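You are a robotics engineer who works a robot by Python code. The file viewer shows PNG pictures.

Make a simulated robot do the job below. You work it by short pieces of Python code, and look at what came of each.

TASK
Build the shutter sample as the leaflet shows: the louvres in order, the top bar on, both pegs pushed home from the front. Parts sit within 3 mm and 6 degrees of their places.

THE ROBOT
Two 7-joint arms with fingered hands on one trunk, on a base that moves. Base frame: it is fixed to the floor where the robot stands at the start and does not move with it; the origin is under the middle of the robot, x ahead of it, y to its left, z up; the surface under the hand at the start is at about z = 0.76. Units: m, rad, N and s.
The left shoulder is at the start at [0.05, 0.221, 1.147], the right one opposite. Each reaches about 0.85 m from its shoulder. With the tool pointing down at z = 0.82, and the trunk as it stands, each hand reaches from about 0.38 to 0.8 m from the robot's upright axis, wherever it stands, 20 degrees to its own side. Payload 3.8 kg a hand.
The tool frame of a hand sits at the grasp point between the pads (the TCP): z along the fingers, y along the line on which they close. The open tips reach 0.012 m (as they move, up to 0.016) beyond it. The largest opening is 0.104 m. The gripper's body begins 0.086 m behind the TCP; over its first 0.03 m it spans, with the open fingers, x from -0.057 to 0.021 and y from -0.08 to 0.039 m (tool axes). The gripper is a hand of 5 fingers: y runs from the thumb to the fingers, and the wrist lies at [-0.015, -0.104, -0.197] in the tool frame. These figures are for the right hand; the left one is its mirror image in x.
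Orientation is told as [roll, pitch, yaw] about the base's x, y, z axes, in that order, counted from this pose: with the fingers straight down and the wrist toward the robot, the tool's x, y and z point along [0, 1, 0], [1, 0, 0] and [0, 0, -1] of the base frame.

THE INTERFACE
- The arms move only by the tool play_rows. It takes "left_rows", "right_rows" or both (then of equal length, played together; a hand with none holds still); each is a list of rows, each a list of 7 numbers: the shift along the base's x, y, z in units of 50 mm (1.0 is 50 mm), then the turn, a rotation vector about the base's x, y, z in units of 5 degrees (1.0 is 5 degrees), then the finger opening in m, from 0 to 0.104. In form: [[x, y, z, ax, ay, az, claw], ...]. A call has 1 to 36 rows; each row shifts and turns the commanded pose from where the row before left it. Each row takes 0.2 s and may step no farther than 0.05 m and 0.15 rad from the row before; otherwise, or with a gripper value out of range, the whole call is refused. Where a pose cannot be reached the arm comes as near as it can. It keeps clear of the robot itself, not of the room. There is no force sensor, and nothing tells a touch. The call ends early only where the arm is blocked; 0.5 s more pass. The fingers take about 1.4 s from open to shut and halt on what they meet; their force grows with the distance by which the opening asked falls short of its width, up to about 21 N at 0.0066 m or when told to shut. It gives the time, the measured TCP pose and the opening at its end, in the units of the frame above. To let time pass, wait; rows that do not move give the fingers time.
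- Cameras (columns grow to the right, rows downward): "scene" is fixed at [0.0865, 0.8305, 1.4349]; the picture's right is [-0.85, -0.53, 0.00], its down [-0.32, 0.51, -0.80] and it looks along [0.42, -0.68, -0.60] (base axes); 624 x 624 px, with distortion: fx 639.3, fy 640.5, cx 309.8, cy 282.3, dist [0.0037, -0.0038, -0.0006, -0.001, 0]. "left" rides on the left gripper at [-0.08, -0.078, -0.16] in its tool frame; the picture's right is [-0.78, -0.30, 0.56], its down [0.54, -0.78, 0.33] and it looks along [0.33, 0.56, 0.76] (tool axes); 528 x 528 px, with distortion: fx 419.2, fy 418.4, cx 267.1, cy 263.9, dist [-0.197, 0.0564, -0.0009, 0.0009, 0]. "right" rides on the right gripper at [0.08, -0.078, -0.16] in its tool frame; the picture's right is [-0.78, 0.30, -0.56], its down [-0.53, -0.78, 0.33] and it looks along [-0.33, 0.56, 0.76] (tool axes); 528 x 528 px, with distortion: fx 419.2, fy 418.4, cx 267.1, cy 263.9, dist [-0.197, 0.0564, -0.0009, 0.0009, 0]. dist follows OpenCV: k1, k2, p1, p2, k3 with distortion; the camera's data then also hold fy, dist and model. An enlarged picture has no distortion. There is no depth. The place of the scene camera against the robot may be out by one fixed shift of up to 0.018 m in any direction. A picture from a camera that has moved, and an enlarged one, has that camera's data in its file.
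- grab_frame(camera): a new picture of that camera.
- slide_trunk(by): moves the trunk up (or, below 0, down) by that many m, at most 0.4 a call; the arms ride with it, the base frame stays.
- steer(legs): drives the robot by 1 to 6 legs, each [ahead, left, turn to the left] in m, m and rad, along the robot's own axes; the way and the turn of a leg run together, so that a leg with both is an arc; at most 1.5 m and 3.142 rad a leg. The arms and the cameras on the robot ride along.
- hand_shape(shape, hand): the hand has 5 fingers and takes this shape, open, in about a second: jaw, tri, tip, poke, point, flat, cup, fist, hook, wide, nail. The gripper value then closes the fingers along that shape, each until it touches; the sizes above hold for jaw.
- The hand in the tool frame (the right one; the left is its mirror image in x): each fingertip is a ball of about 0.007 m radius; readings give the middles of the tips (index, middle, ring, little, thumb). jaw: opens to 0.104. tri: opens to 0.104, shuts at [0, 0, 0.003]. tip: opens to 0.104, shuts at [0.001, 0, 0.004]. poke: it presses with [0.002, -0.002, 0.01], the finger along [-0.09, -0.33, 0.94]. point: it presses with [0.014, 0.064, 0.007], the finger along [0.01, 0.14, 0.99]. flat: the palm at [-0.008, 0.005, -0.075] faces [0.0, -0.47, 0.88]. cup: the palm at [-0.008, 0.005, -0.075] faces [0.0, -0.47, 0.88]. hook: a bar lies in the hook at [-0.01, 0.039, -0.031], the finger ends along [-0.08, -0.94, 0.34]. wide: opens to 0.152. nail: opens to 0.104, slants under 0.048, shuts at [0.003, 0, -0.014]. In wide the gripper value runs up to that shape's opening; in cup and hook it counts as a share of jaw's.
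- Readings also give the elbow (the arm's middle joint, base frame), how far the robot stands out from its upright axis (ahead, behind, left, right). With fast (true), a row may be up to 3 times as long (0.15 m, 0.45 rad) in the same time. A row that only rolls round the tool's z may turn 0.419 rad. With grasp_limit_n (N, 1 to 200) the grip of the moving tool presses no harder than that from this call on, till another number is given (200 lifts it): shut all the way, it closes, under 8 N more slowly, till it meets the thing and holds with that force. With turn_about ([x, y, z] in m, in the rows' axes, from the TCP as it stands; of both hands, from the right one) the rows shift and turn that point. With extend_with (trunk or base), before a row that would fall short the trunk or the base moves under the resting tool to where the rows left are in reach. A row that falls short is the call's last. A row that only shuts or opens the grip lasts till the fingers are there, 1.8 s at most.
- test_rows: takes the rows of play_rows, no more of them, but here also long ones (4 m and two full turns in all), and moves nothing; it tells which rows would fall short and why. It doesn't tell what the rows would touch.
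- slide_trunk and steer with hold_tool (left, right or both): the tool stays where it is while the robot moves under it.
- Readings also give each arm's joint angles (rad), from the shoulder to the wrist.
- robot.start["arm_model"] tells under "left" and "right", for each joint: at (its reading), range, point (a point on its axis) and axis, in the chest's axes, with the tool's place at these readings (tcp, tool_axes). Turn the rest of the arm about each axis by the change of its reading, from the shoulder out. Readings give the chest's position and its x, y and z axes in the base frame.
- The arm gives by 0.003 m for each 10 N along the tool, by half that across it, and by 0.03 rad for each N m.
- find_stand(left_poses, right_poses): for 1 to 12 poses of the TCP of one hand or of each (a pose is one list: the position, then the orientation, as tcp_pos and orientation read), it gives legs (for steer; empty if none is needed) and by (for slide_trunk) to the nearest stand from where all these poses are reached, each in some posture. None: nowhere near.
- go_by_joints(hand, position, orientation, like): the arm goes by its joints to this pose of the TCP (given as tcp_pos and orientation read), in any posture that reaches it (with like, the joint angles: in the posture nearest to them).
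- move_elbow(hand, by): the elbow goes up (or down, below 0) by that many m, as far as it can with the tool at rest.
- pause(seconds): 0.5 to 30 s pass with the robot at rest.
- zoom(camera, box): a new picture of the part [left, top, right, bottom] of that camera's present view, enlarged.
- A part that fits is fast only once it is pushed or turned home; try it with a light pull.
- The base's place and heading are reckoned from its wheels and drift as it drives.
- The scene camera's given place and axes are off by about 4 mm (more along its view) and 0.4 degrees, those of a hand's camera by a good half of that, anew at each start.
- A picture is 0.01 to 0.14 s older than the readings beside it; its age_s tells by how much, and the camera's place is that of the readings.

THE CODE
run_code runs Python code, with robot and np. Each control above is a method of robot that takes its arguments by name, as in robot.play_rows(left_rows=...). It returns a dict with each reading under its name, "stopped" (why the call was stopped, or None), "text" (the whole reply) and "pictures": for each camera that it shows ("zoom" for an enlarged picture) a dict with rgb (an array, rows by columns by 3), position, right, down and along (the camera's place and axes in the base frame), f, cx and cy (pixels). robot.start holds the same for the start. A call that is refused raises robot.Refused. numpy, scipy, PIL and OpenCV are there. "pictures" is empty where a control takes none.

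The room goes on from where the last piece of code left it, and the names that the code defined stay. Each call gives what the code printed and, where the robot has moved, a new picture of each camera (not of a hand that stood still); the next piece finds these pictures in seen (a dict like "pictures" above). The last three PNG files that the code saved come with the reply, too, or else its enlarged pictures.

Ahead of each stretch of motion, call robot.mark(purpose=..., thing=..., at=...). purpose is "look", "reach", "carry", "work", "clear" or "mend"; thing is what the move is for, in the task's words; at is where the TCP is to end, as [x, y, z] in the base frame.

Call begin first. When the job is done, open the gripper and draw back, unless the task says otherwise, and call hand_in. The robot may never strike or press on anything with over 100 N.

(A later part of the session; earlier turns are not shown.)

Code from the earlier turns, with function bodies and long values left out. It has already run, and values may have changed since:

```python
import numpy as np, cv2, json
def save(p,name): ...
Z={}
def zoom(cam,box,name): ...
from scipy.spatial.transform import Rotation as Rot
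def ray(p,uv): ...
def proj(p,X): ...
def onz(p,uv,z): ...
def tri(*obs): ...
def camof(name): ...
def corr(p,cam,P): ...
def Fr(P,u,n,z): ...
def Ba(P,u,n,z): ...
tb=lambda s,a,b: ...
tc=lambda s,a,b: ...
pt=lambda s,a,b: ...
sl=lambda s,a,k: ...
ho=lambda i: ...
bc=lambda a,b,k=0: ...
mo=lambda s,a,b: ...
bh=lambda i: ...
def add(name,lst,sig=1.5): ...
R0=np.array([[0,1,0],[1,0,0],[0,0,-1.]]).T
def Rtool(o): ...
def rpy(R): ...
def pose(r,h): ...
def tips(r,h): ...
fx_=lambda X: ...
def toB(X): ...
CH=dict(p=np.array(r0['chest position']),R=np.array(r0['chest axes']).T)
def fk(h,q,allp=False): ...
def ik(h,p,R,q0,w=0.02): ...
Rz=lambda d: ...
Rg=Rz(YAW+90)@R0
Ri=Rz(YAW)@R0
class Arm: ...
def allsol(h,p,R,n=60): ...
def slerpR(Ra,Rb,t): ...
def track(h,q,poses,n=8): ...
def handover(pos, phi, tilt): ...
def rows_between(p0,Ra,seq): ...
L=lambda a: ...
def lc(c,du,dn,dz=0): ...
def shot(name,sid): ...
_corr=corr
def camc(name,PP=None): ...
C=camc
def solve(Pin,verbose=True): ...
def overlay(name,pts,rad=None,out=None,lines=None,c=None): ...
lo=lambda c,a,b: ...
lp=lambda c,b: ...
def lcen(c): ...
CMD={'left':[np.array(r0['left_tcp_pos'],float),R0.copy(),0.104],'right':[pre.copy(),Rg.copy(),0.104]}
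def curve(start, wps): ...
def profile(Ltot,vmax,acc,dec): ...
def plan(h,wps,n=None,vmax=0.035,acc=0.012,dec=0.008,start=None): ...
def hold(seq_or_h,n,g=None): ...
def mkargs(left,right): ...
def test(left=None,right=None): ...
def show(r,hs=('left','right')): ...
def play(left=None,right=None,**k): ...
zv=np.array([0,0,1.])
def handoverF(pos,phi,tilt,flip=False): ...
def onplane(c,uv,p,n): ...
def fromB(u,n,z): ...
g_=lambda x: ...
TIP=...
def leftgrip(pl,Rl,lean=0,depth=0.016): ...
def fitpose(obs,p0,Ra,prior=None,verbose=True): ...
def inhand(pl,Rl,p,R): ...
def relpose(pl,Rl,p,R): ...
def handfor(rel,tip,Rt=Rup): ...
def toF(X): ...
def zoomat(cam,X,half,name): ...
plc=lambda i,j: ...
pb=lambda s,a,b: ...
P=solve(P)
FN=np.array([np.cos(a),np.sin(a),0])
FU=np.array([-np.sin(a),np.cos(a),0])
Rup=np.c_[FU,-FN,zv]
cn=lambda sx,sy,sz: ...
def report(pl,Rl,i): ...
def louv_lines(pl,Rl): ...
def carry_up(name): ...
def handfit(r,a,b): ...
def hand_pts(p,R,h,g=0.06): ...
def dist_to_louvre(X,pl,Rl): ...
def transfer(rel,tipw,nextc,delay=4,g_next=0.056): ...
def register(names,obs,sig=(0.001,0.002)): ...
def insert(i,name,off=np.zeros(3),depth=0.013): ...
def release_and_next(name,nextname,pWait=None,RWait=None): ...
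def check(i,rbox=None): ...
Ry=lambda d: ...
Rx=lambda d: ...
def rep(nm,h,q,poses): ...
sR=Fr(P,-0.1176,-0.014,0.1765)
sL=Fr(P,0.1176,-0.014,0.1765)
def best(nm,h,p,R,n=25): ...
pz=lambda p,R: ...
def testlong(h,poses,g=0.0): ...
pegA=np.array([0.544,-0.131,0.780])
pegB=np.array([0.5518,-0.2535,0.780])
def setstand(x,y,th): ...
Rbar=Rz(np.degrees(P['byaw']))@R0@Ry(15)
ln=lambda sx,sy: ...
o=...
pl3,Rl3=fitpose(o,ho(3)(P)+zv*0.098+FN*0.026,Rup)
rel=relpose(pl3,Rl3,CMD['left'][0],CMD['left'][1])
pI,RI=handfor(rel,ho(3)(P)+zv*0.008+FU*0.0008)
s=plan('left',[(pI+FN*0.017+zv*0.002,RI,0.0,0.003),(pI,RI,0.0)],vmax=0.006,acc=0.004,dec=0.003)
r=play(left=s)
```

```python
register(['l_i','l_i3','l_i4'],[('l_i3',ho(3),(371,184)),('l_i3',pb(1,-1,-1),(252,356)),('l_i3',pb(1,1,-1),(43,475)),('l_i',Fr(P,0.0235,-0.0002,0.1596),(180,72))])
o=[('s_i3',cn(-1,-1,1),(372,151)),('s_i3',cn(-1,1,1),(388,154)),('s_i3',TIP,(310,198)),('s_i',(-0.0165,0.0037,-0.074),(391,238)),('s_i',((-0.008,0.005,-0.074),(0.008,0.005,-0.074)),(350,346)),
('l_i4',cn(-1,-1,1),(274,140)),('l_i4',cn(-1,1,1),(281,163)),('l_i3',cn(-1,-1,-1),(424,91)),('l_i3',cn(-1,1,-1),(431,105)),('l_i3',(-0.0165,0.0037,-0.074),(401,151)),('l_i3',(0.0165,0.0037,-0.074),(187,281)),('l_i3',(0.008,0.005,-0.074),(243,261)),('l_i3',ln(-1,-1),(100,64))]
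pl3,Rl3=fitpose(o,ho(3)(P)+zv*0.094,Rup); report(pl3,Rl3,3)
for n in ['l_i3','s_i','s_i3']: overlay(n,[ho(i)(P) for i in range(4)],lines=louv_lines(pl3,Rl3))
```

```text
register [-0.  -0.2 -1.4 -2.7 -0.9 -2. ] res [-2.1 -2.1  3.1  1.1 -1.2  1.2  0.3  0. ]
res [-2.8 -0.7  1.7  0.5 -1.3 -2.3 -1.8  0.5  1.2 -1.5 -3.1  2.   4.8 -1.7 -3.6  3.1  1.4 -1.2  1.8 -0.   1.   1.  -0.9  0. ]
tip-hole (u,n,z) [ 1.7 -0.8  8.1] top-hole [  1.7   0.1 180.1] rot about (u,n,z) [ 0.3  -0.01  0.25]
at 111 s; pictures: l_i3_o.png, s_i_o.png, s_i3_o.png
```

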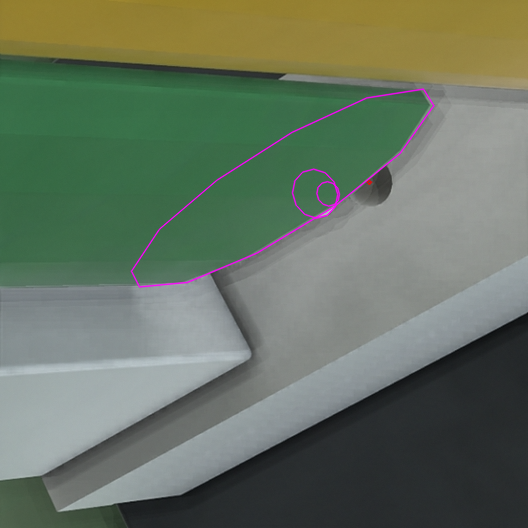

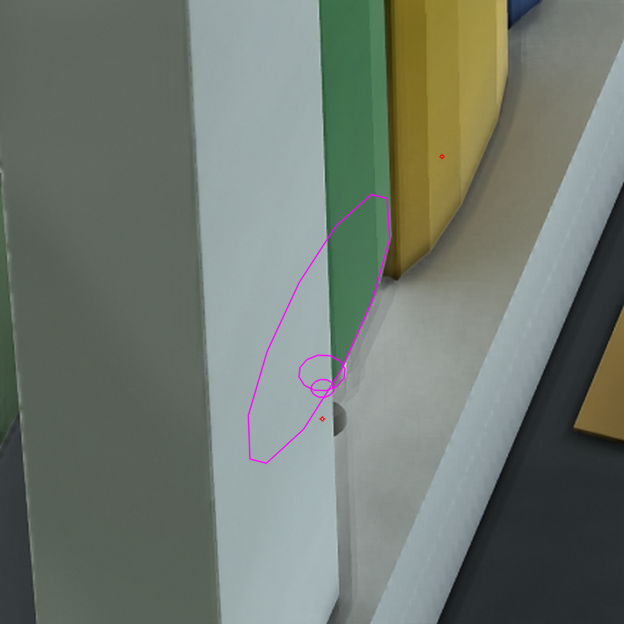

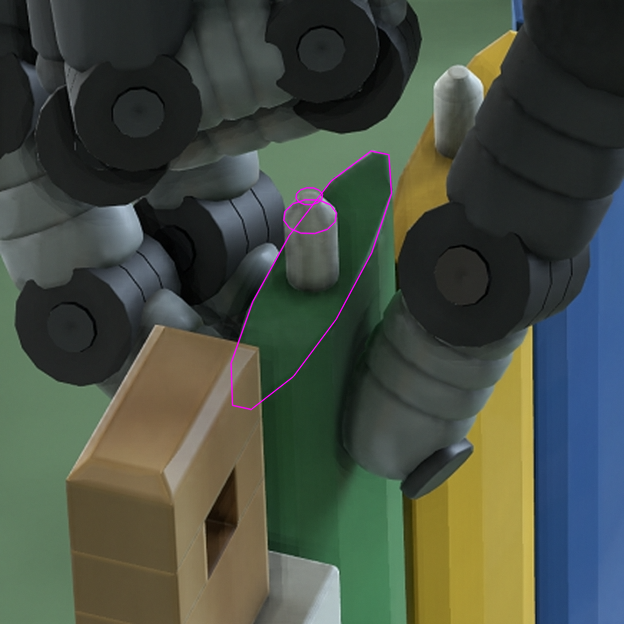

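```python
rel=relpose(pl3,Rl3,CMD['left'][0],CMD['left'][1])
pI,RI=handfor(rel,ho(3)(P)+zv*0.004); pE,_=handfor(rel,ho(3)(P)-zv*0.013)
robot.mark(purpose='work',thing='green louvre',at=L(pE))
s=plan('left',[(pI,RI,0.0,0.001),(pE,RI,0.0)],vmax=0.003,acc=0.003,dec=0.003)
r=play(left=s); print(r['left_fingertips'])
zoomat('scene',ho(3)(P)+zv*0.02,32,'s_i'); zoomat('scene',ho(3)(P)+zv*0.16,32,'s_i3'); zoom('left',[388,312,476,400],'l_i3')
for n in ['s_i','s_i3']: overlay(n,[ho(k)(P) for k in range(4)],lines=louv_lines(ho(3)(P)+zv*0.074,Rup))
```

```text
t 113.0 stopped None
left [0.4094 0.393  0.9412] err mm [0.5 0.  1.4] deg [-0.23  0.06  0.11] open 0.0046 q [-0.117, 1.332, 0.264, 2.389, 0.668, -1.618, 0.817]
[[-0.0092, 0.0103, 0.0041], [0.0084, 0.0091, 0.0041], [0.025, -0.0049, -0.0656], [0.0363, -0.0043, -0.0688], [0.0, -0.0107, 0.0023]]
at 113 s; pictures: scene, left, l_i3.png, s_i_o.png, s_i3_o.png
```

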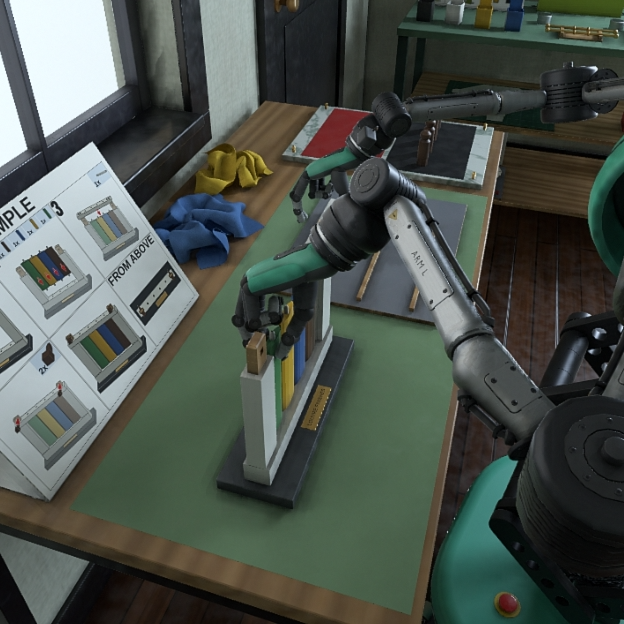

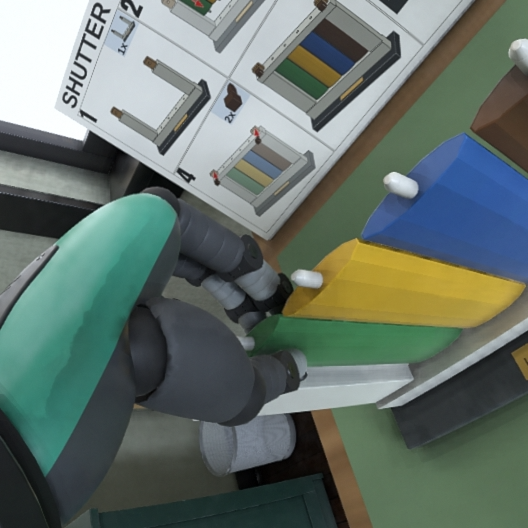

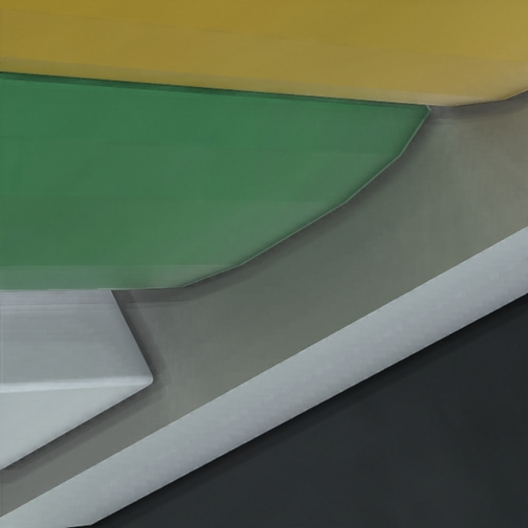

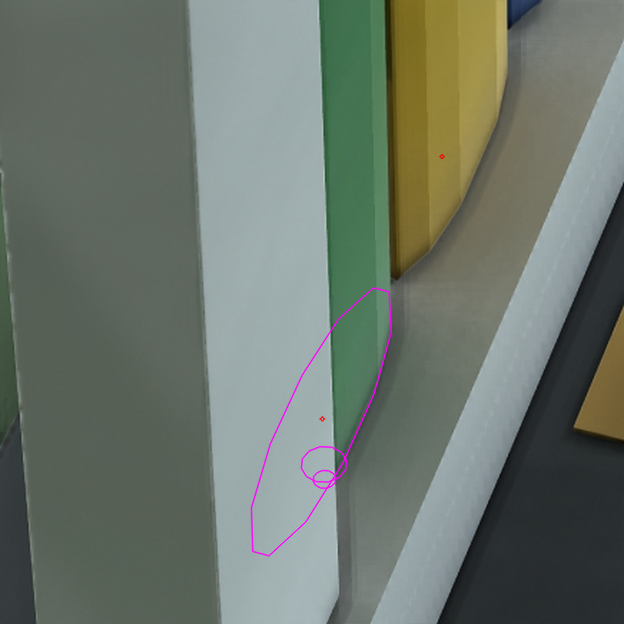

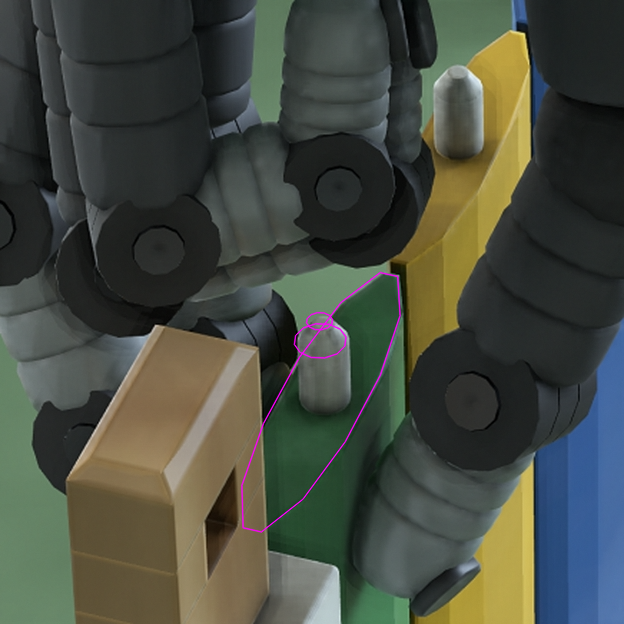

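```python
zoom('right',[0,180,348,528],'r_b0')
overlay('r_b0',[bh(i)(P) for i in range(4)]+[mo(s,a,b)(P) for s in (-1,1) for a in (-1,1) for b in (-1,1)])
pRest=np.array([0.36,0.47,1.09]); RRest=Rz(5)@R0
gB=Ba(P,-0.001,0,-0.0053)
p0,R_=CMD['left'][0],CMD['left'][1]
s1=[(p0+zv*0.0008,R_,0.028)]
sl_=s1+plan('left',[(p0+zv*0.105,R_,0.035,0.035),(pRest,RRest,0.04)],start=s1[-1],acc=0.008)
sr_=plan('right',[(gB,Rbar,0.048)],dec=0.005,acc=0.005); sr_=hold('right',len(sl_)-len(sr_))+sr_
kw,_=mkargs(sl_,sr_); t=robot.test_rows(**kw); print(len(sl_),t['text'][:200])
if t['text'].startswith('every row'):
    robot.mark(purpose='clear',thing='green louvre',at=L(pRest))
    r=play(sl_,sr_); print(tips(r,'right'))
    zoomat('scene',Fr(P,0,0,0.16),75,'s_top')
    overlay('s_top',[ho(i)(P)+zv*0.160 for i in range(4)])
```

```text
12 every row is in reach
left fingertips at the last pose, as now bent (base frame): [[0.371, 0.462, 1.088], [0.369, 0.48, 1.088], [0.353, 0.494, 1.157], [0.352, 0.506, 1.161], [0.349, 0.469, 1.089]]
rig
t 117.0 stopped None
left [0.3596 0.4695 1.0931] err mm [-0.4 -0.5  3.1] deg [ 0.01 -0.17 -0.02] open 0.0375 q [-0.03, 1.093, 0.998, 2.121, 1.3, -1.845, 0.195]
right [ 0.6024 -0.0368  0.7899] err mm [-0.2 -1.2  0.5] deg [-0.08  0.34  0.02] open 0.0475 q [1.145, 0.543, -1.255, 1.429, 0.899, -0.841, 0.737]
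[[ 0.6298 -0.0188  0.7883]
 [ 0.6334 -0.0353  0.784 ]
 [ 0.6055 -0.0761  0.8373]
 [ 0.6078 -0.0873  0.8398]
 [ 0.5712 -0.0443  0.7868]]
at 117 s; pictures: scene, right, left, r_b0_o.png, s_top.png, s_top_o.png
```

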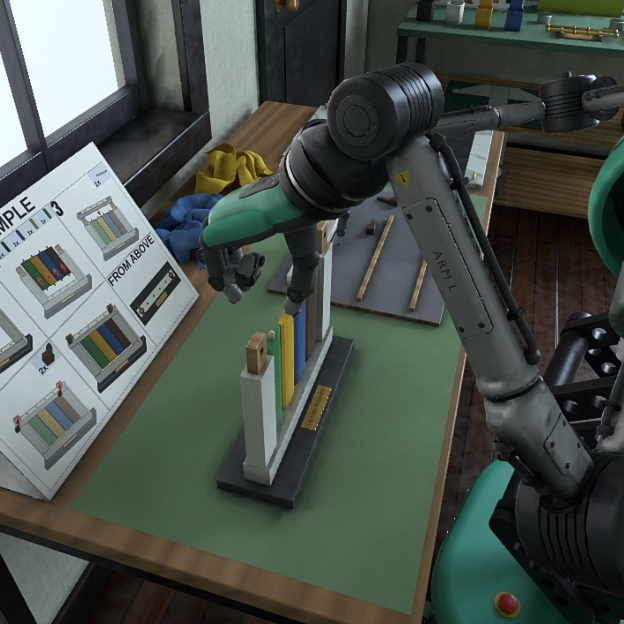

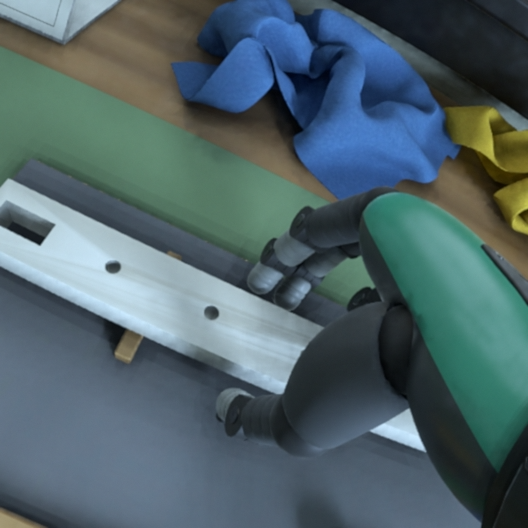

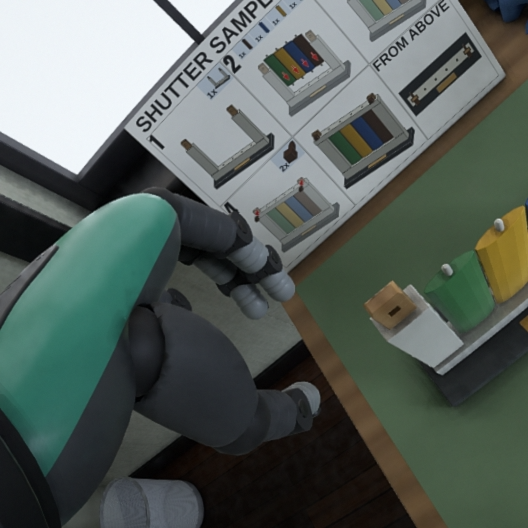

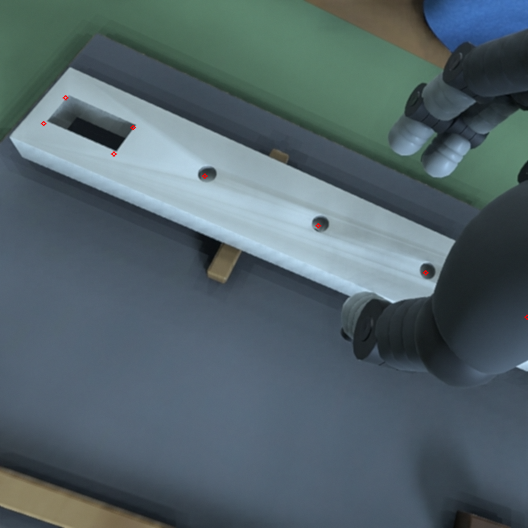

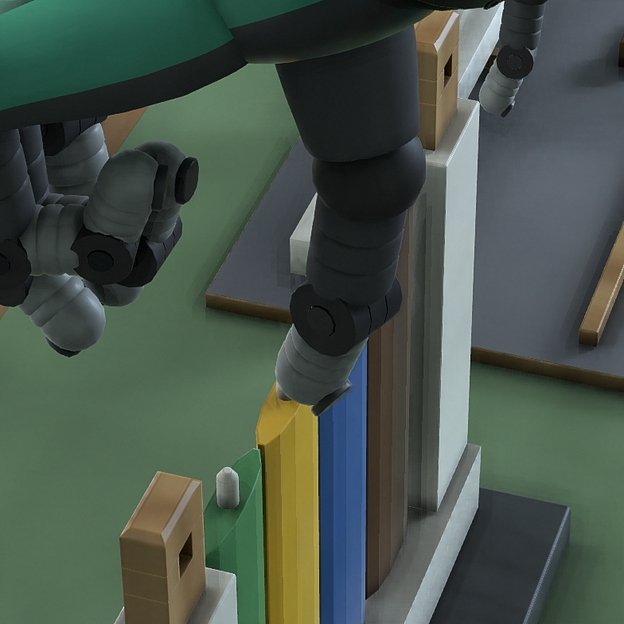

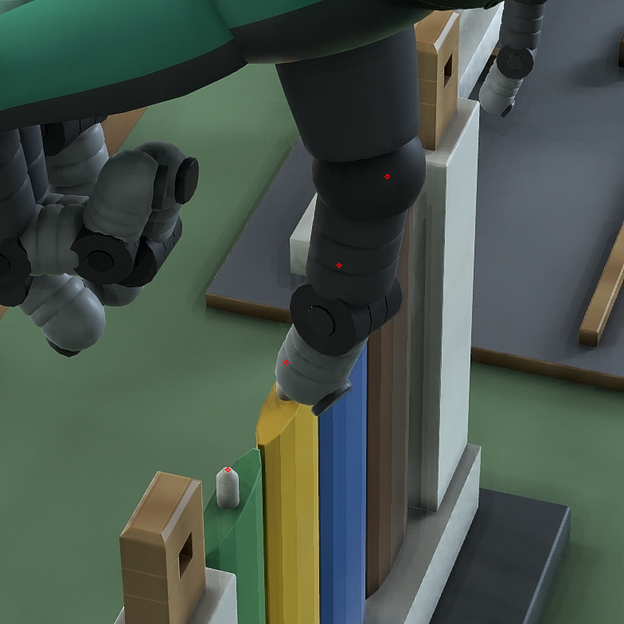

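```python
robot.mark(purpose='reach',thing='top bar',at=L(gB))
r=play(right=hold('right',1,0.015),grasp_limit_n=12); print(r['right_fingertips'])
zoom('right',[0,150,330,480],'r_b1')
def back2old(p,R,th=30,s_=0.10): return Rz(-th)@(p-FU*s_),Rz(-th)@R
RbF=Ri@Ry(15); topT=Fr(P,-0.001,0,0.149+0.0177-0.0053)
for th,s_ in [(30,0.10),(25,0.12)]:
    B=lambda p,R:back2old(p,R,th,s_)
    path=[(gB+zv*0.06,Rbar),B(topT+zv*0.085,RbF),B(topT,RbF),B(topT+zv*0.08,RbF)]
    print(th,s_,'bar',testlong('right',path,0.015))
    pA=[B(np.array([0.53,0.05,1.0]),Ri),B(pegA+zv*0.06,Ri),B(pegA,Ri),B(pegA+zv*0.15,Rz(40)@Ri),B(sL-FN*0.08+zv*0.05-FU*0.2,Rg),B(sL-FN*0.06,Rg),B(sL,Rg),B(sL-FN*0.06+zv*0.05,Rg)]
    pB=[B(pegB+zv*0.15,Rz(89)@R0),B(pegB,Rz(89)@R0),B(pegB+zv*0.15,Rz(89)@R0),B(sR-FN*0.06,Rg),B(sR,Rg)]
    print('pegs',testlong('right',path+pA+pB,0.015))
```

```text
t 118.4 stopped None
right [ 0.6024 -0.0367  0.7897] err mm [-0.2 -1.1  0.3] deg [-0.08  0.34  0.02] open 0.0299 q [1.145, 0.543, -1.255, 1.429, 0.897, -0.841, 0.738]
[[0.0074, 0.0223, 0.0039], [-0.0098, 0.0216, 0.0044], [-0.0248, -0.0073, -0.0612], [-0.0355, -0.0078, -0.0659], [0.0008, -0.0239, 0.003]]
30 0.1 bar every row is in reach
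pegs every row is in reach
25 0.12 bar every row is in reach
pegs every row is in reach
at 118 s; pictures: scene, right, r_b1.png
```

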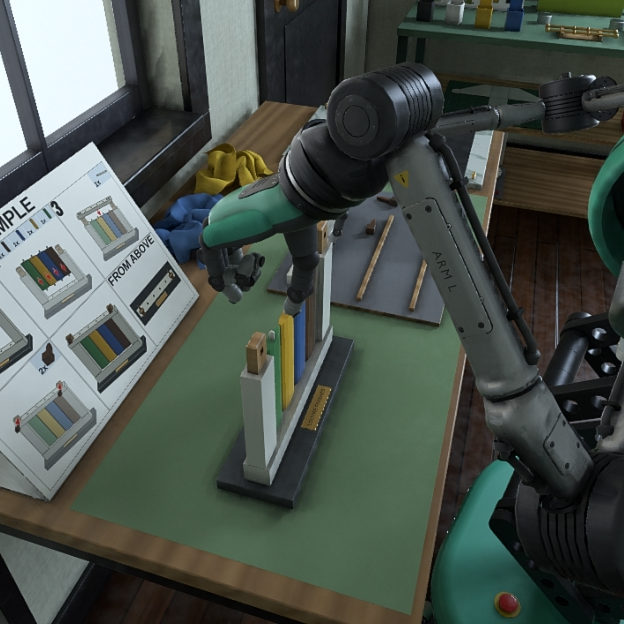

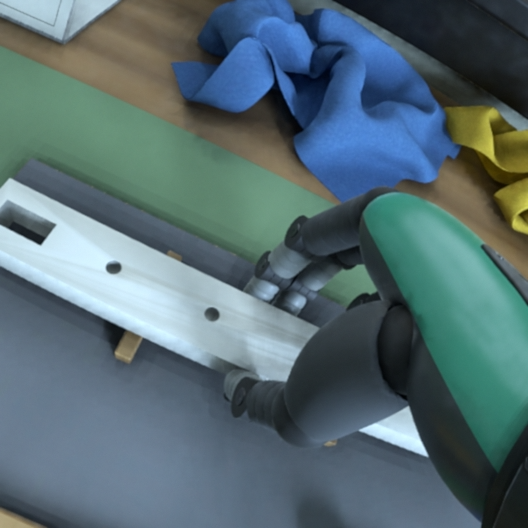

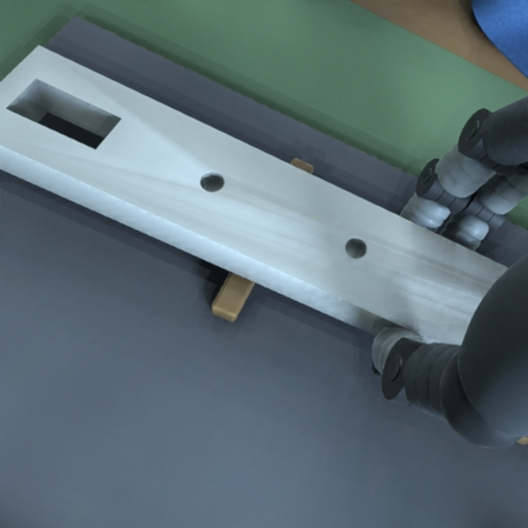

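```python
pS,RS=back2old(topT+zv*0.085,RbF,30,0.10)
robot.mark(purpose='carry',thing='top bar',at=L(topT))
r=play(right=plan('right',[(gB+zv*0.02,Rbar,0.015)],acc=0.005,dec=0.012)); print(r['right_fingertips'])
zoom('right',[0,150,330,480],'r_b2')
d=np.abs(Z['r_b2']['rgb'].astype(float)-Z['r_b1']['rgb'])[60:260,10:380].mean(); print(d)
t_=np.array(r['right_fingertips']); gap=t_[:2,1].mean()-t_[4,1]; print(gap)
def darkc(name,uv,w=18):
    im=Z[name]['rgb'].astype(float).mean(2); u,v=int(uv[0]),int(uv[1]); pa=im[v-w:v+w+1,u-w:u+w+1]
    bg=np.median(np.r_[pa[0],pa[-1],pa[:,0],pa[:,-1]]); m=(pa<bg*0.88).astype(np.uint8)
    cs,_=cv2.findContours(m,cv2.RETR_EXTERNAL,cv2.CHAIN_APPROX_NONE); c=max(cs,key=cv2.contourArea); e=cv2.fitEllipse(cv2.convexHull(c))
    return np.array(e[0])+[u-w,v-w]
h1=[darkc('r_b1',q) for q in [(212,182),(356,248)]]; h2=[darkc('r_b2',q) for q in [(212,182),(356,248)]]; print(h1,h2)
if gap>0.043 and np.abs(np.array(h1)-h2).max()<8:
    r=play(right=plan('right',[(gB+zv*0.11,slerpR(Rbar,RS,0.15),0.015,0.08),(pS,RS,0.015)],vmax=0.028,acc=0.007,dec=0.006))
    zoom('right',[0,150,330,480],'r_b3'); print([darkc('r_b3',q) for q in h2])
```

```text
t 119.5 stopped None
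right [ 0.6013 -0.0381  0.8097] err mm [-1.3 -2.5  0.3] deg [-0.19  0.31 -0.09] open 0.0297 q [1.166, 0.559, -1.237, 1.466, 0.911, -0.885, 0.744]
[[0.0074, 0.0223, 0.0039], [-0.0098, 0.0216, 0.0044], [-0.0256, -0.005, -0.065], [-0.0369, -0.0044, -0.0697], [0.0008, -0.0239, 0.003]]
8.886432432432432
0.04585
[array([214.361 , 182.4148]), array([355.4578, 248.0687])] [array([214.8257, 181.9235]), array([355.3966, 248.135 ])]
t 122.6 stopped None
right [ 0.503  -0.0314  1.055 ] err mm [-1.  -1.  -0.2] deg [-0.07  0.14 -0.28] open 0.0297 q [1.511, 0.569, -1.075, 2.019, 0.897, -1.763, 1.557]
[array([211.7122, 180.3015]), array([355.7992, 247.7193])]
at 123 s; pictures: scene, right, r_b2.png, r_b3.png
```

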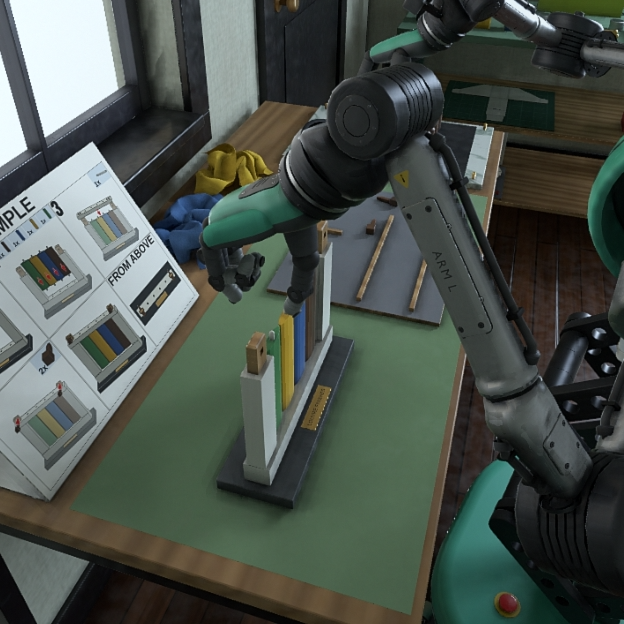

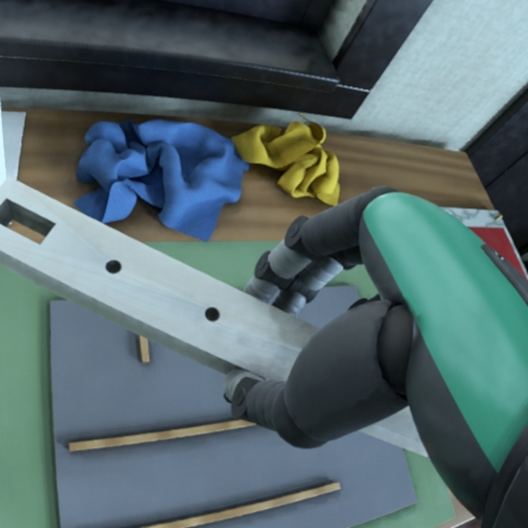

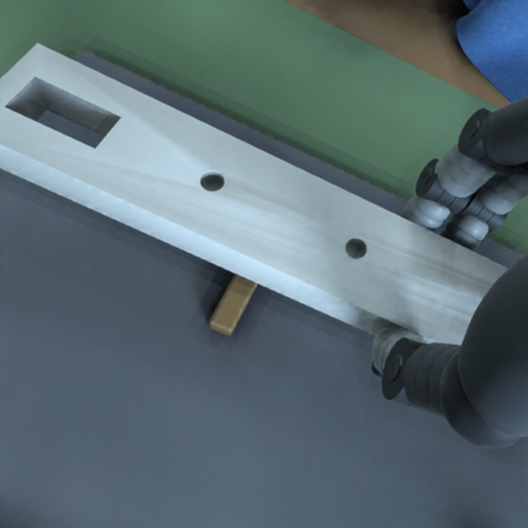

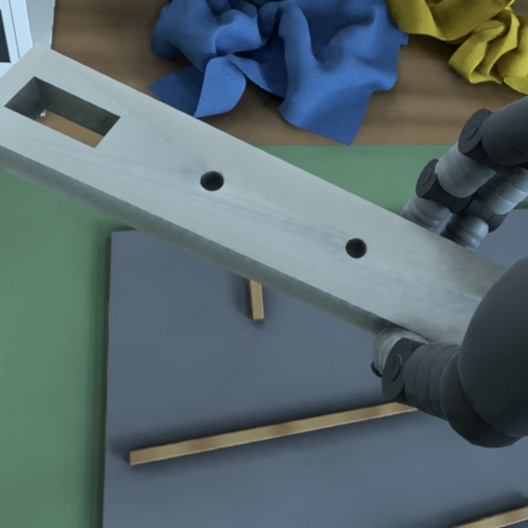

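```python
rpre=r
robot.mark(purpose='carry',thing='top bar',at=L(topT+zv*0.085))
r=robot.steer(legs=[[0.0,0.101,0.524]]); print(r['text'])
```

```text
time: 124.6
left_tcp_pos: [0.0526, 0.6825, 1.0925]
left_orientation: [0.002, 0.0, 0.609]
left_opening: 0.0375
left_shape: tri
left_fingertips: [[-0.0087, 0.0271, 0.0036], [0.0079, 0.0265, 0.0037], [0.025, -0.0067, -0.0544], [0.037, -0.0093, -0.0618], [-0.0004, -0.0281, 0.003]]
left_joint angles: [-0.028, 1.094, 0.997, 2.122, 1.3, -1.847, 0.197]
left_elbow: [-0.2298, 0.5487, 1.0347]
right_tcp_pos: [0.4266, 0.3207, 1.0548]
right_orientation: [0.259, 0.0, 0.248]
right_opening: 0.0304
right_shape: tri
right_fingertips: [[0.0086, 0.0213, 0.0031], [-0.0089, 0.0209, 0.0032], [-0.0247, -0.005, -0.066], [-0.0369, -0.0044, -0.0697], [0.0008, -0.0239, 0.003]]
right_joint angles: [1.511, 0.569, -1.075, 2.018, 0.899, -1.763, 1.555]
right_elbow: [0.4175, -0.0586, 1.107]
trunk travel left (down, up): [-0.224, 0.232]
robot x, y, heading: [-0.0243, 0.0986, 0.518]
stands out: [0.558, 0.357, 0.554, 0.426]
chest position: [-0.0149, 0.1024, 1.1528]
chest axes: [[0.8587, 0.4925, -0.142], [-0.4974, 0.8675, 0.0009], [0.1236, 0.0699, 0.9899]]
at 125 s; pictures: scene, right, left
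```

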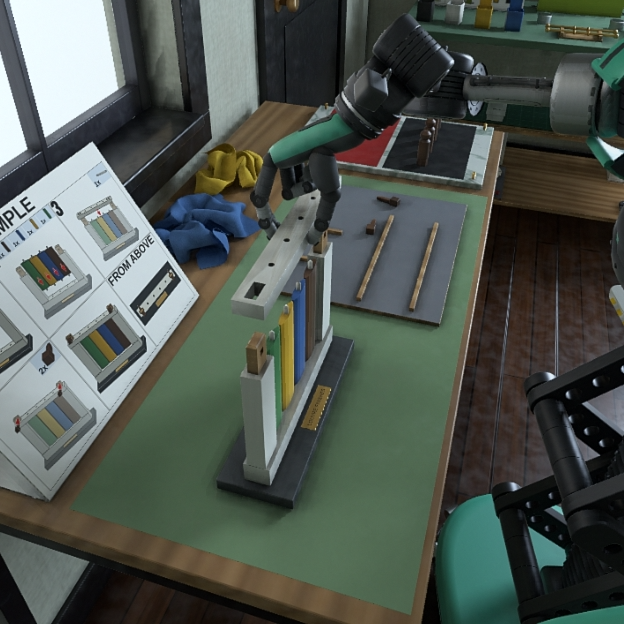

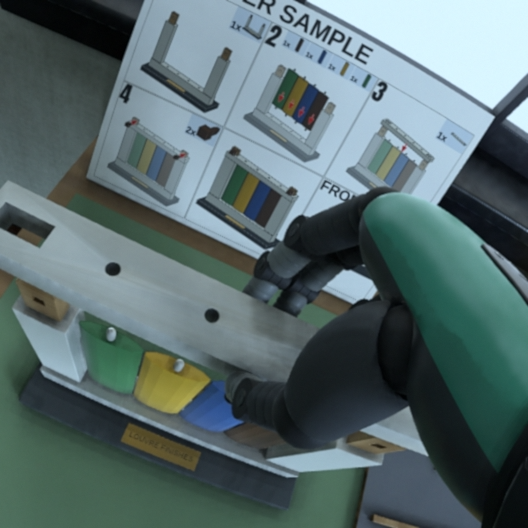

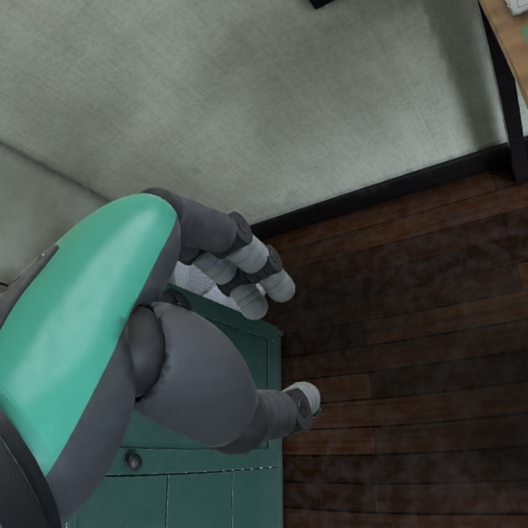

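```python
for h in ('left','right'):
    p,R=pose(r,h); CMD[h]=[p,R,CMD[h][2]]
CH['p']=np.array(r['chest position']);CH['R']=np.array(r['chest axes']).T
zoom('scene',[220,260,324,364],'s_b1')
zoom('scene',[255,185,359,289],'s_b2')
zoom('right',[0,170,240,410],'r_b1')
```

```text
at 125 s; pictures: s_b1.png, s_b2.png, r_b1.png
```

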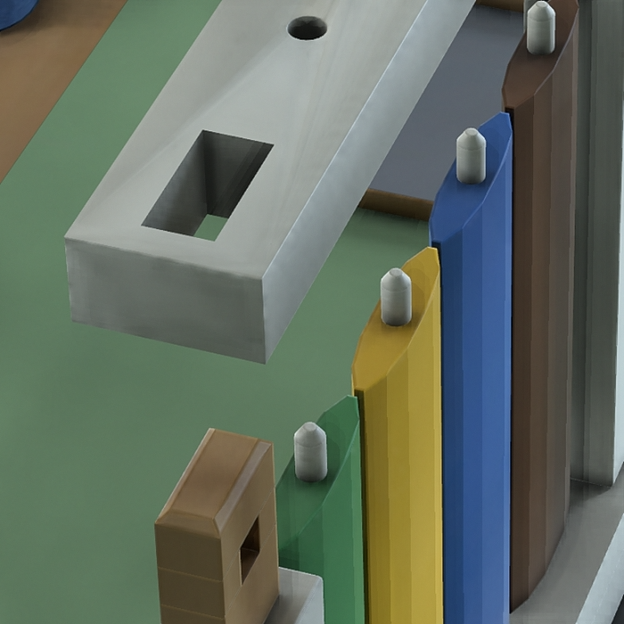

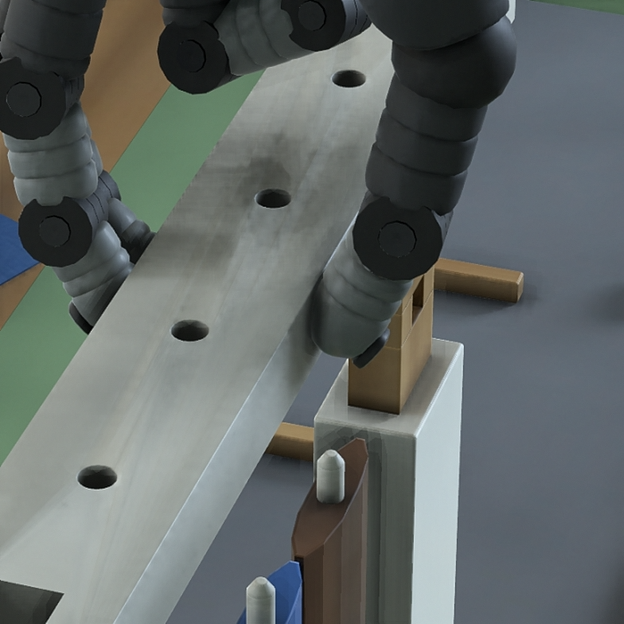

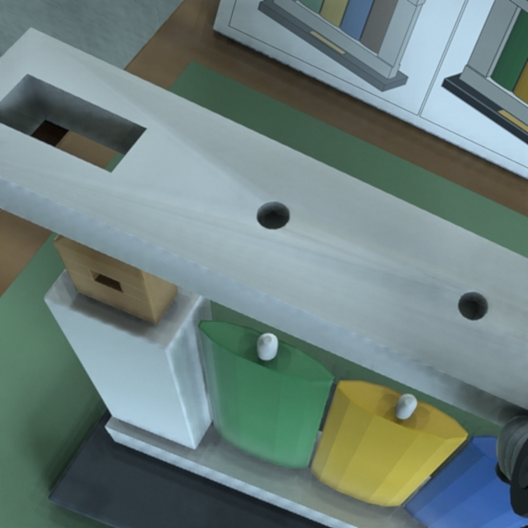

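```python
zoom('right',[100,330,240,470],'r_b2')
zoom('right',[310,370,450,510],'r_b3')
```

```text
at 125 s; pictures: r_b2.png, r_b3.png
```

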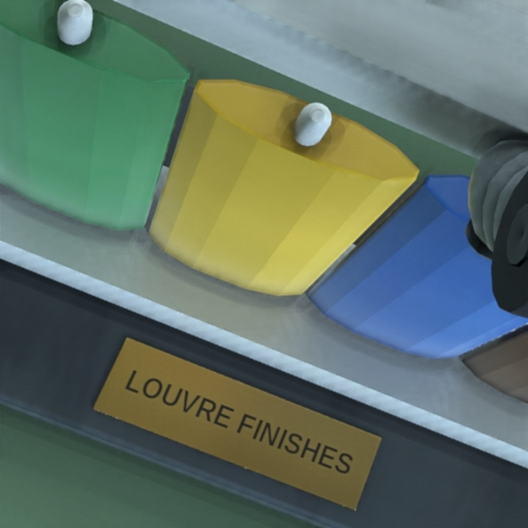

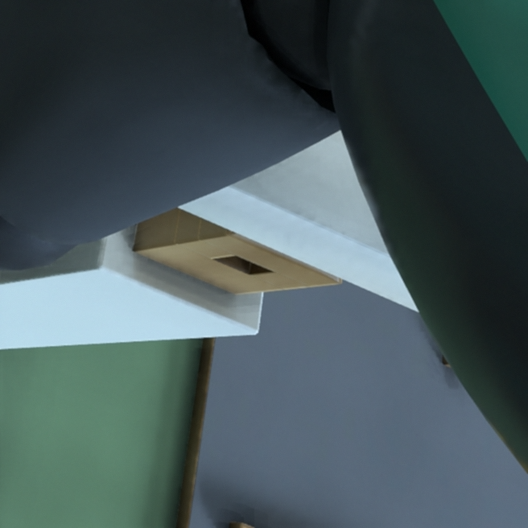

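```python
register(['r_b1','r_b2','r_b3'],[('r_b2',plc(1,1),(127,338)),('r_b2',plc(0,1),(381,437)),('r_b2',plc(0,0),(356,510)),('r_b2',plc(1,0),(93,408)),
 ('r_b1',pt(1,1,-1),(43,299)),('r_b1',pt(1,-1,-1),(164,347)),('r_b1',tb(1,-1,-1),(156,324)),('r_b1',tb(1,1,-1),(78,292)),('r_b1',sl(1,1,1),(90,270)),('r_b1',sl(1,-1,0),(124,293)),
 ('r_b3',pt(-1,-1,-1),(258,334)),('r_b3',tb(-1,1,-1),(132,250)),('r_b3',sl(-1,1,0),(210,258)),('r_b3',sl(-1,-1,1),(274,272)),('r_b3',tc(-1,-1,-1),(340,283))],sig=(0.008,0.012))
cr=C('r_b1'); print('camera offset (true - read)',(cr['position']-_corr(Z['r_b1'],'right',P)['position'])*1000)
c0=_corr(Z['r_b1'],'right',P); Rm_=lambda c:np.c_[c['right'],c['down'],c['along']]
dR=Rm_(cr)@Rm_(c0).T; print('rot deg',np.degrees(Rot.from_matrix(dR).as_rotvec()))
bm=lambda u,n,z:(u,-n,z)   # bar model axes as the louvre's: x left, y to the front, z up from its top face
c_,mw,md,bl,bd,bt,pp_=P['c'],P['mw'],P['md'],P['bl'],P['bd'],P['bh'],P['p']
o=[('s_b1',bm(bl,bd,0),(65,237)),('s_b1',bm(bl,-bd,0),(262,277)),('s_b1',bm(bl,bd,-bt),(72,321)),('s_b1',bm(bl,-bd,-bt),(266,363)),
('s_b1',bm(c_+mw,md,0),(141,226)),('s_b1',bm(c_+mw,-md,0),(216,241)),('s_b1',bm(c_-mw,-md,0),(274,144)),('s_b1',bm(c_-mw,md,0),(203,130)),('s_b1',bm(1.5*pp_,0,0),(307.5,27.5)),
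('s_b2',bm(1.5*pp_,0,0),(97.5,477)),('s_b2',bm(.5*pp_,0,0),(190,331)),('s_b2',bm(-.5*pp_,0,0),(273,198.5)),('s_b2',bm(-1.5*pp_,0,0),(348.5,78)),
('r_b1',bm(1.5*pp_,0,0),(273,215)),('r_b1',bm(.5*pp_,0,0),(472.5,305.5)),('r_b1',bm(bl,bd,0),(31,28)),('r_b1',bm(c_+mw,md,0),(26,74)),('r_b1',bm(c_-mw,md,0),(147,128)),('r_b1',bm(c_-mw,-md,0),(111,171))]
pb_,Rb_=fitpose(o,Fr(P,0,0,0.25),Rup)
def repbar(pb_,Rb_):
    print('left mortise bottom',toF(pb_+Rb_@bm(c_,0,-bt)),'right',toF(pb_+Rb_@bm(-c_,0,-bt)),'rot (u,n,z)',np.degrees(np.c_[FU,FN,zv].T@Rot.from_matrix(Rb_@Rup.T).as_rotvec()).round(2))
repbar(pb_,Rb_)
for nm,n,uv,i in [('green','s_b1',(310,426),3),('yellow','s_b1',(395.5,272),2),('blue','s_b1',(470.5,132),1),('brown','s_b2',(330.5,453),0)]:
    print(nm,toF(onz(C(n),uv,P['fz']+0.1598))-toF(ho(i)(P)))
for nm,uv,i in [('green',(76,9),3),('yellow',(317,112),2)]: print(nm,'right cam',toF(onz(C('r_b2'),uv,P['fz']+0.1598))-toF(ho(i)(P)))
```

```text
register [-1.7 -0.1 -1.3  0.3 -3.9 -4.4] res [ 0.1 -0.7  0.8  0.9 -0.5 -0.3  0.   0.2  0.2 -1.   3.1  2.6  0.7  0.9 -1.3 -0.7 -1.1 -1.2 -1.1 -0.4 -0.2 -0.6 -0.9  0.8  1.3  0.4 -1.1 -1.   0.4  0.2]
camera offset (true - read) [-1.5345  1.4016  0.5171]
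rot deg [0.0096 0.1186 0.3122]
res [-0.8 -0.3 -0.6  0.8  0.1  0.5 -0.1  0.1  0.4 -0.9 -2.  -0.9 -0.4 -0.5  0.1 -0.5 -0.3 -0.3 -0.3 -0.5 -0.3 -0.9 -0.1 -0.3 -0.2  0.7 -0.7  0.6 -0.6  0.1 -1.2
  0.9  0.4  1.2 -0.8  1.7 -0.1  1.9]
left mortise bottom [116.6  -1.5 232.8] right [-118.6   -3.   233.7] rot (u,n,z) [ 0.39 -0.22 -0.37]
green [  0.    0.1 159.8]
yellow [  0.1  -0.3 159.8]
blue [  0.3  -0.1 159.8]
brown [  0.1  -0.2 159.8]
green right cam [ -0.3   0.3 159.8]
yellow right cam [  0.    0.2 159.8]
at 125 s; pictures: none, as the robot has not moved
```

```python
relB=relpose(pb_,Rb_,CMD['right'][0],CMD['right'][1])
def handbar(zb,off=np.zeros(3)):
    R=Rup@relB[1].T; return Fr(P,0,0,zb+bt)+off-R@relB[0],R
pI,RI=handbar(0.194)
robot.mark(purpose='carry',thing='top bar',at=L(handbar(0.149)[0]))
r=play(right=plan('right',[(pI+zv*0.012,RI,0.015,0.01),(pI,RI,0.015)],vmax=0.012,acc=0.005,dec=0.004))
def bar_lines(pb_,Rb_):
    W=lambda m:pb_+Rb_@np.array(m); ls=[]
    for (u0,hu,hn,zs) in [(0,bl,bd,(0,-bt)),(c_,mw,md,(0,)),(-c_,mw,md,(0,))]:
        for z in zs:
            q=[(u0+hu,hn,z),(u0+hu,-hn,z),(u0-hu,-hn,z),(u0-hu,hn,z)]; ls+=[(W(q[i]),W(q[(i+1)%4])) for i in range(4)]
    return ls
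def barcheck(zb):
    zoomat('scene',Fr(P,0.10,0,zb+0.005),40,'s_b1'); zoomat('scene',Fr(P,-0.08,0,zb+0.01),40,'s_b2'); zoom('right',[0,170,240,410],'r_b1')
    pb2=Fr(P,0,0,zb+bt)
    for n in ['s_b1','s_b2']: overlay(n,[pb2+FU*(i-1.5)*pp_ for i in range(4)],lines=bar_lines(pb2,Rup))
barcheck(0.194)
```

```text
t 126.5 stopped None
right [0.4286 0.3224 1.0156] err mm [0.2 0.2 0.1] deg [-0.05 -0.03  0.09] open 0.0304 q [1.435, 0.597, -1.121, 2.049, 0.817, -1.693, 1.567]
at 126 s; pictures: scene, right, r_b1.png, s_b1_o.png, s_b2_o.png
```

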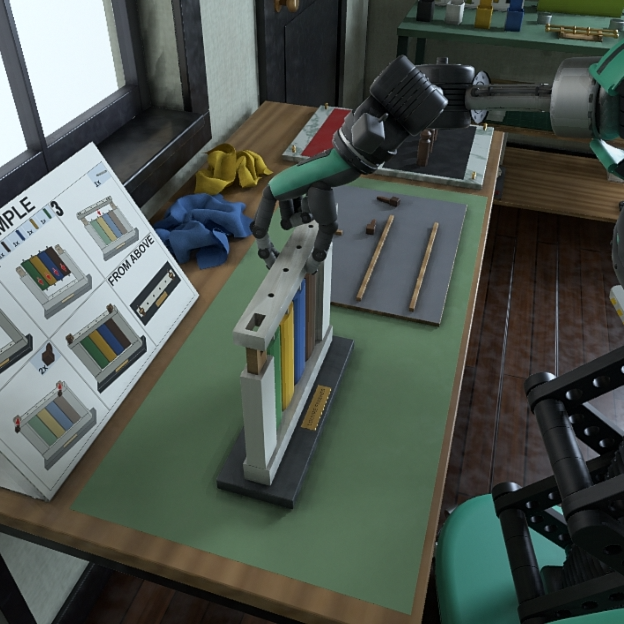

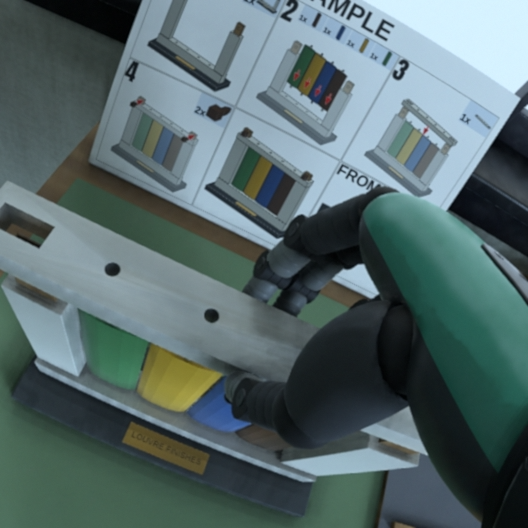

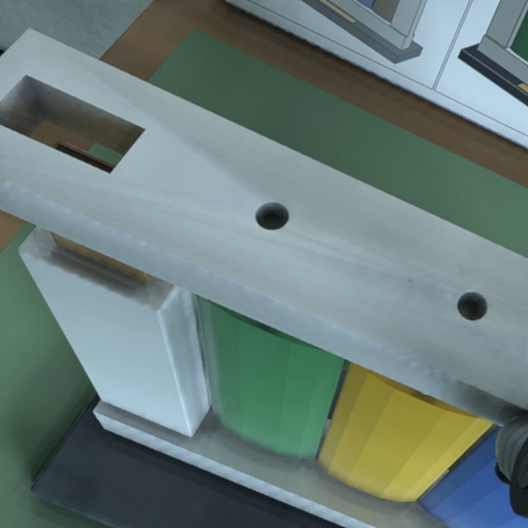

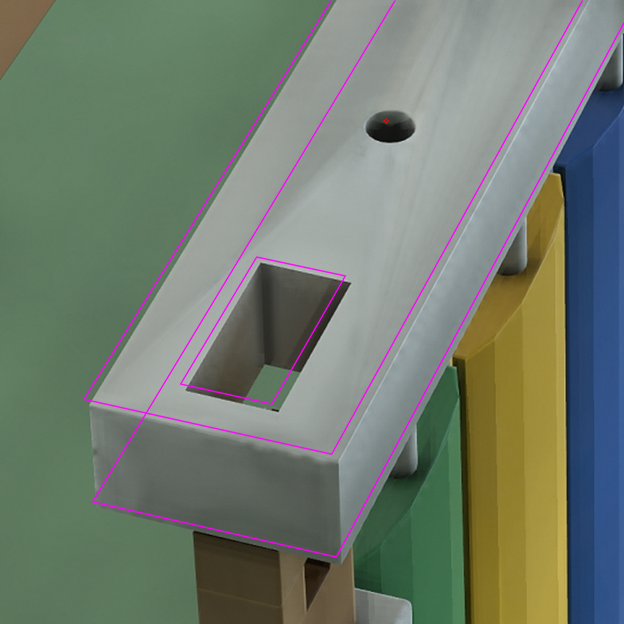

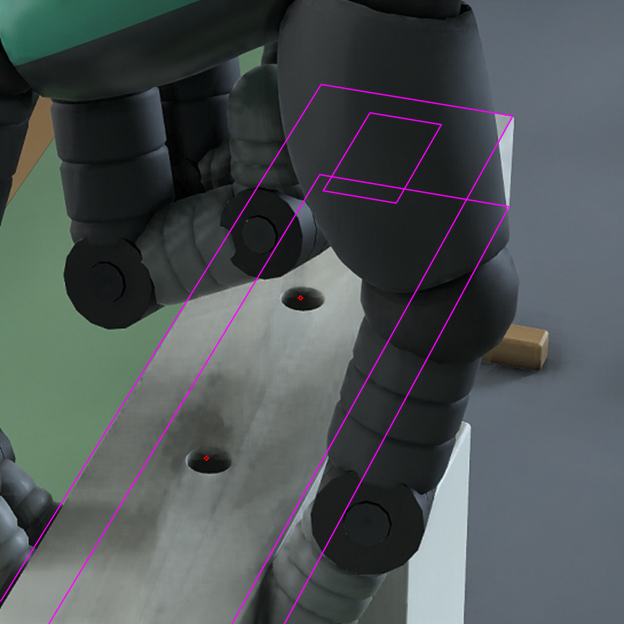

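```python
dRb=Rot.from_rotvec(np.radians(-0.12)*zv+np.radians(0.18)*FN).as_matrix()
def handbar(zb):
    R=dRb@Rup@relB[1].T; return Fr(P,0,0.0004,zb+bt+0.0004)-R@relB[0],R
pI,RI=handbar(0.163)
robot.mark(purpose='work',thing='top bar',at=L(handbar(0.149)[0]))
r=play(right=plan('right',[(handbar(0.191)[0],RI,0.015,0.001),(pI,RI,0.015)],vmax=0.005,acc=0.003,dec=0.003)); print(r['right_fingertips'])
barcheck(0.163)
```

```text
t 128.8 stopped None
right [0.4289 0.3214 0.9849] err mm [ 0.1 -0.9 -0. ] deg [-0.22 -0.08  0.21] open 0.0297 q [1.379, 0.613, -1.155, 2.059, 0.757, -1.648, 1.581]
[[0.0081, 0.0207, 0.0037], [-0.0089, 0.0211, 0.0039], [-0.0247, -0.005, -0.066], [-0.0369, -0.0044, -0.0697], [0.0008, -0.0239, 0.003]]
at 129 s; pictures: scene, right, r_b1.png, s_b1_o.png, s_b2_o.png
```

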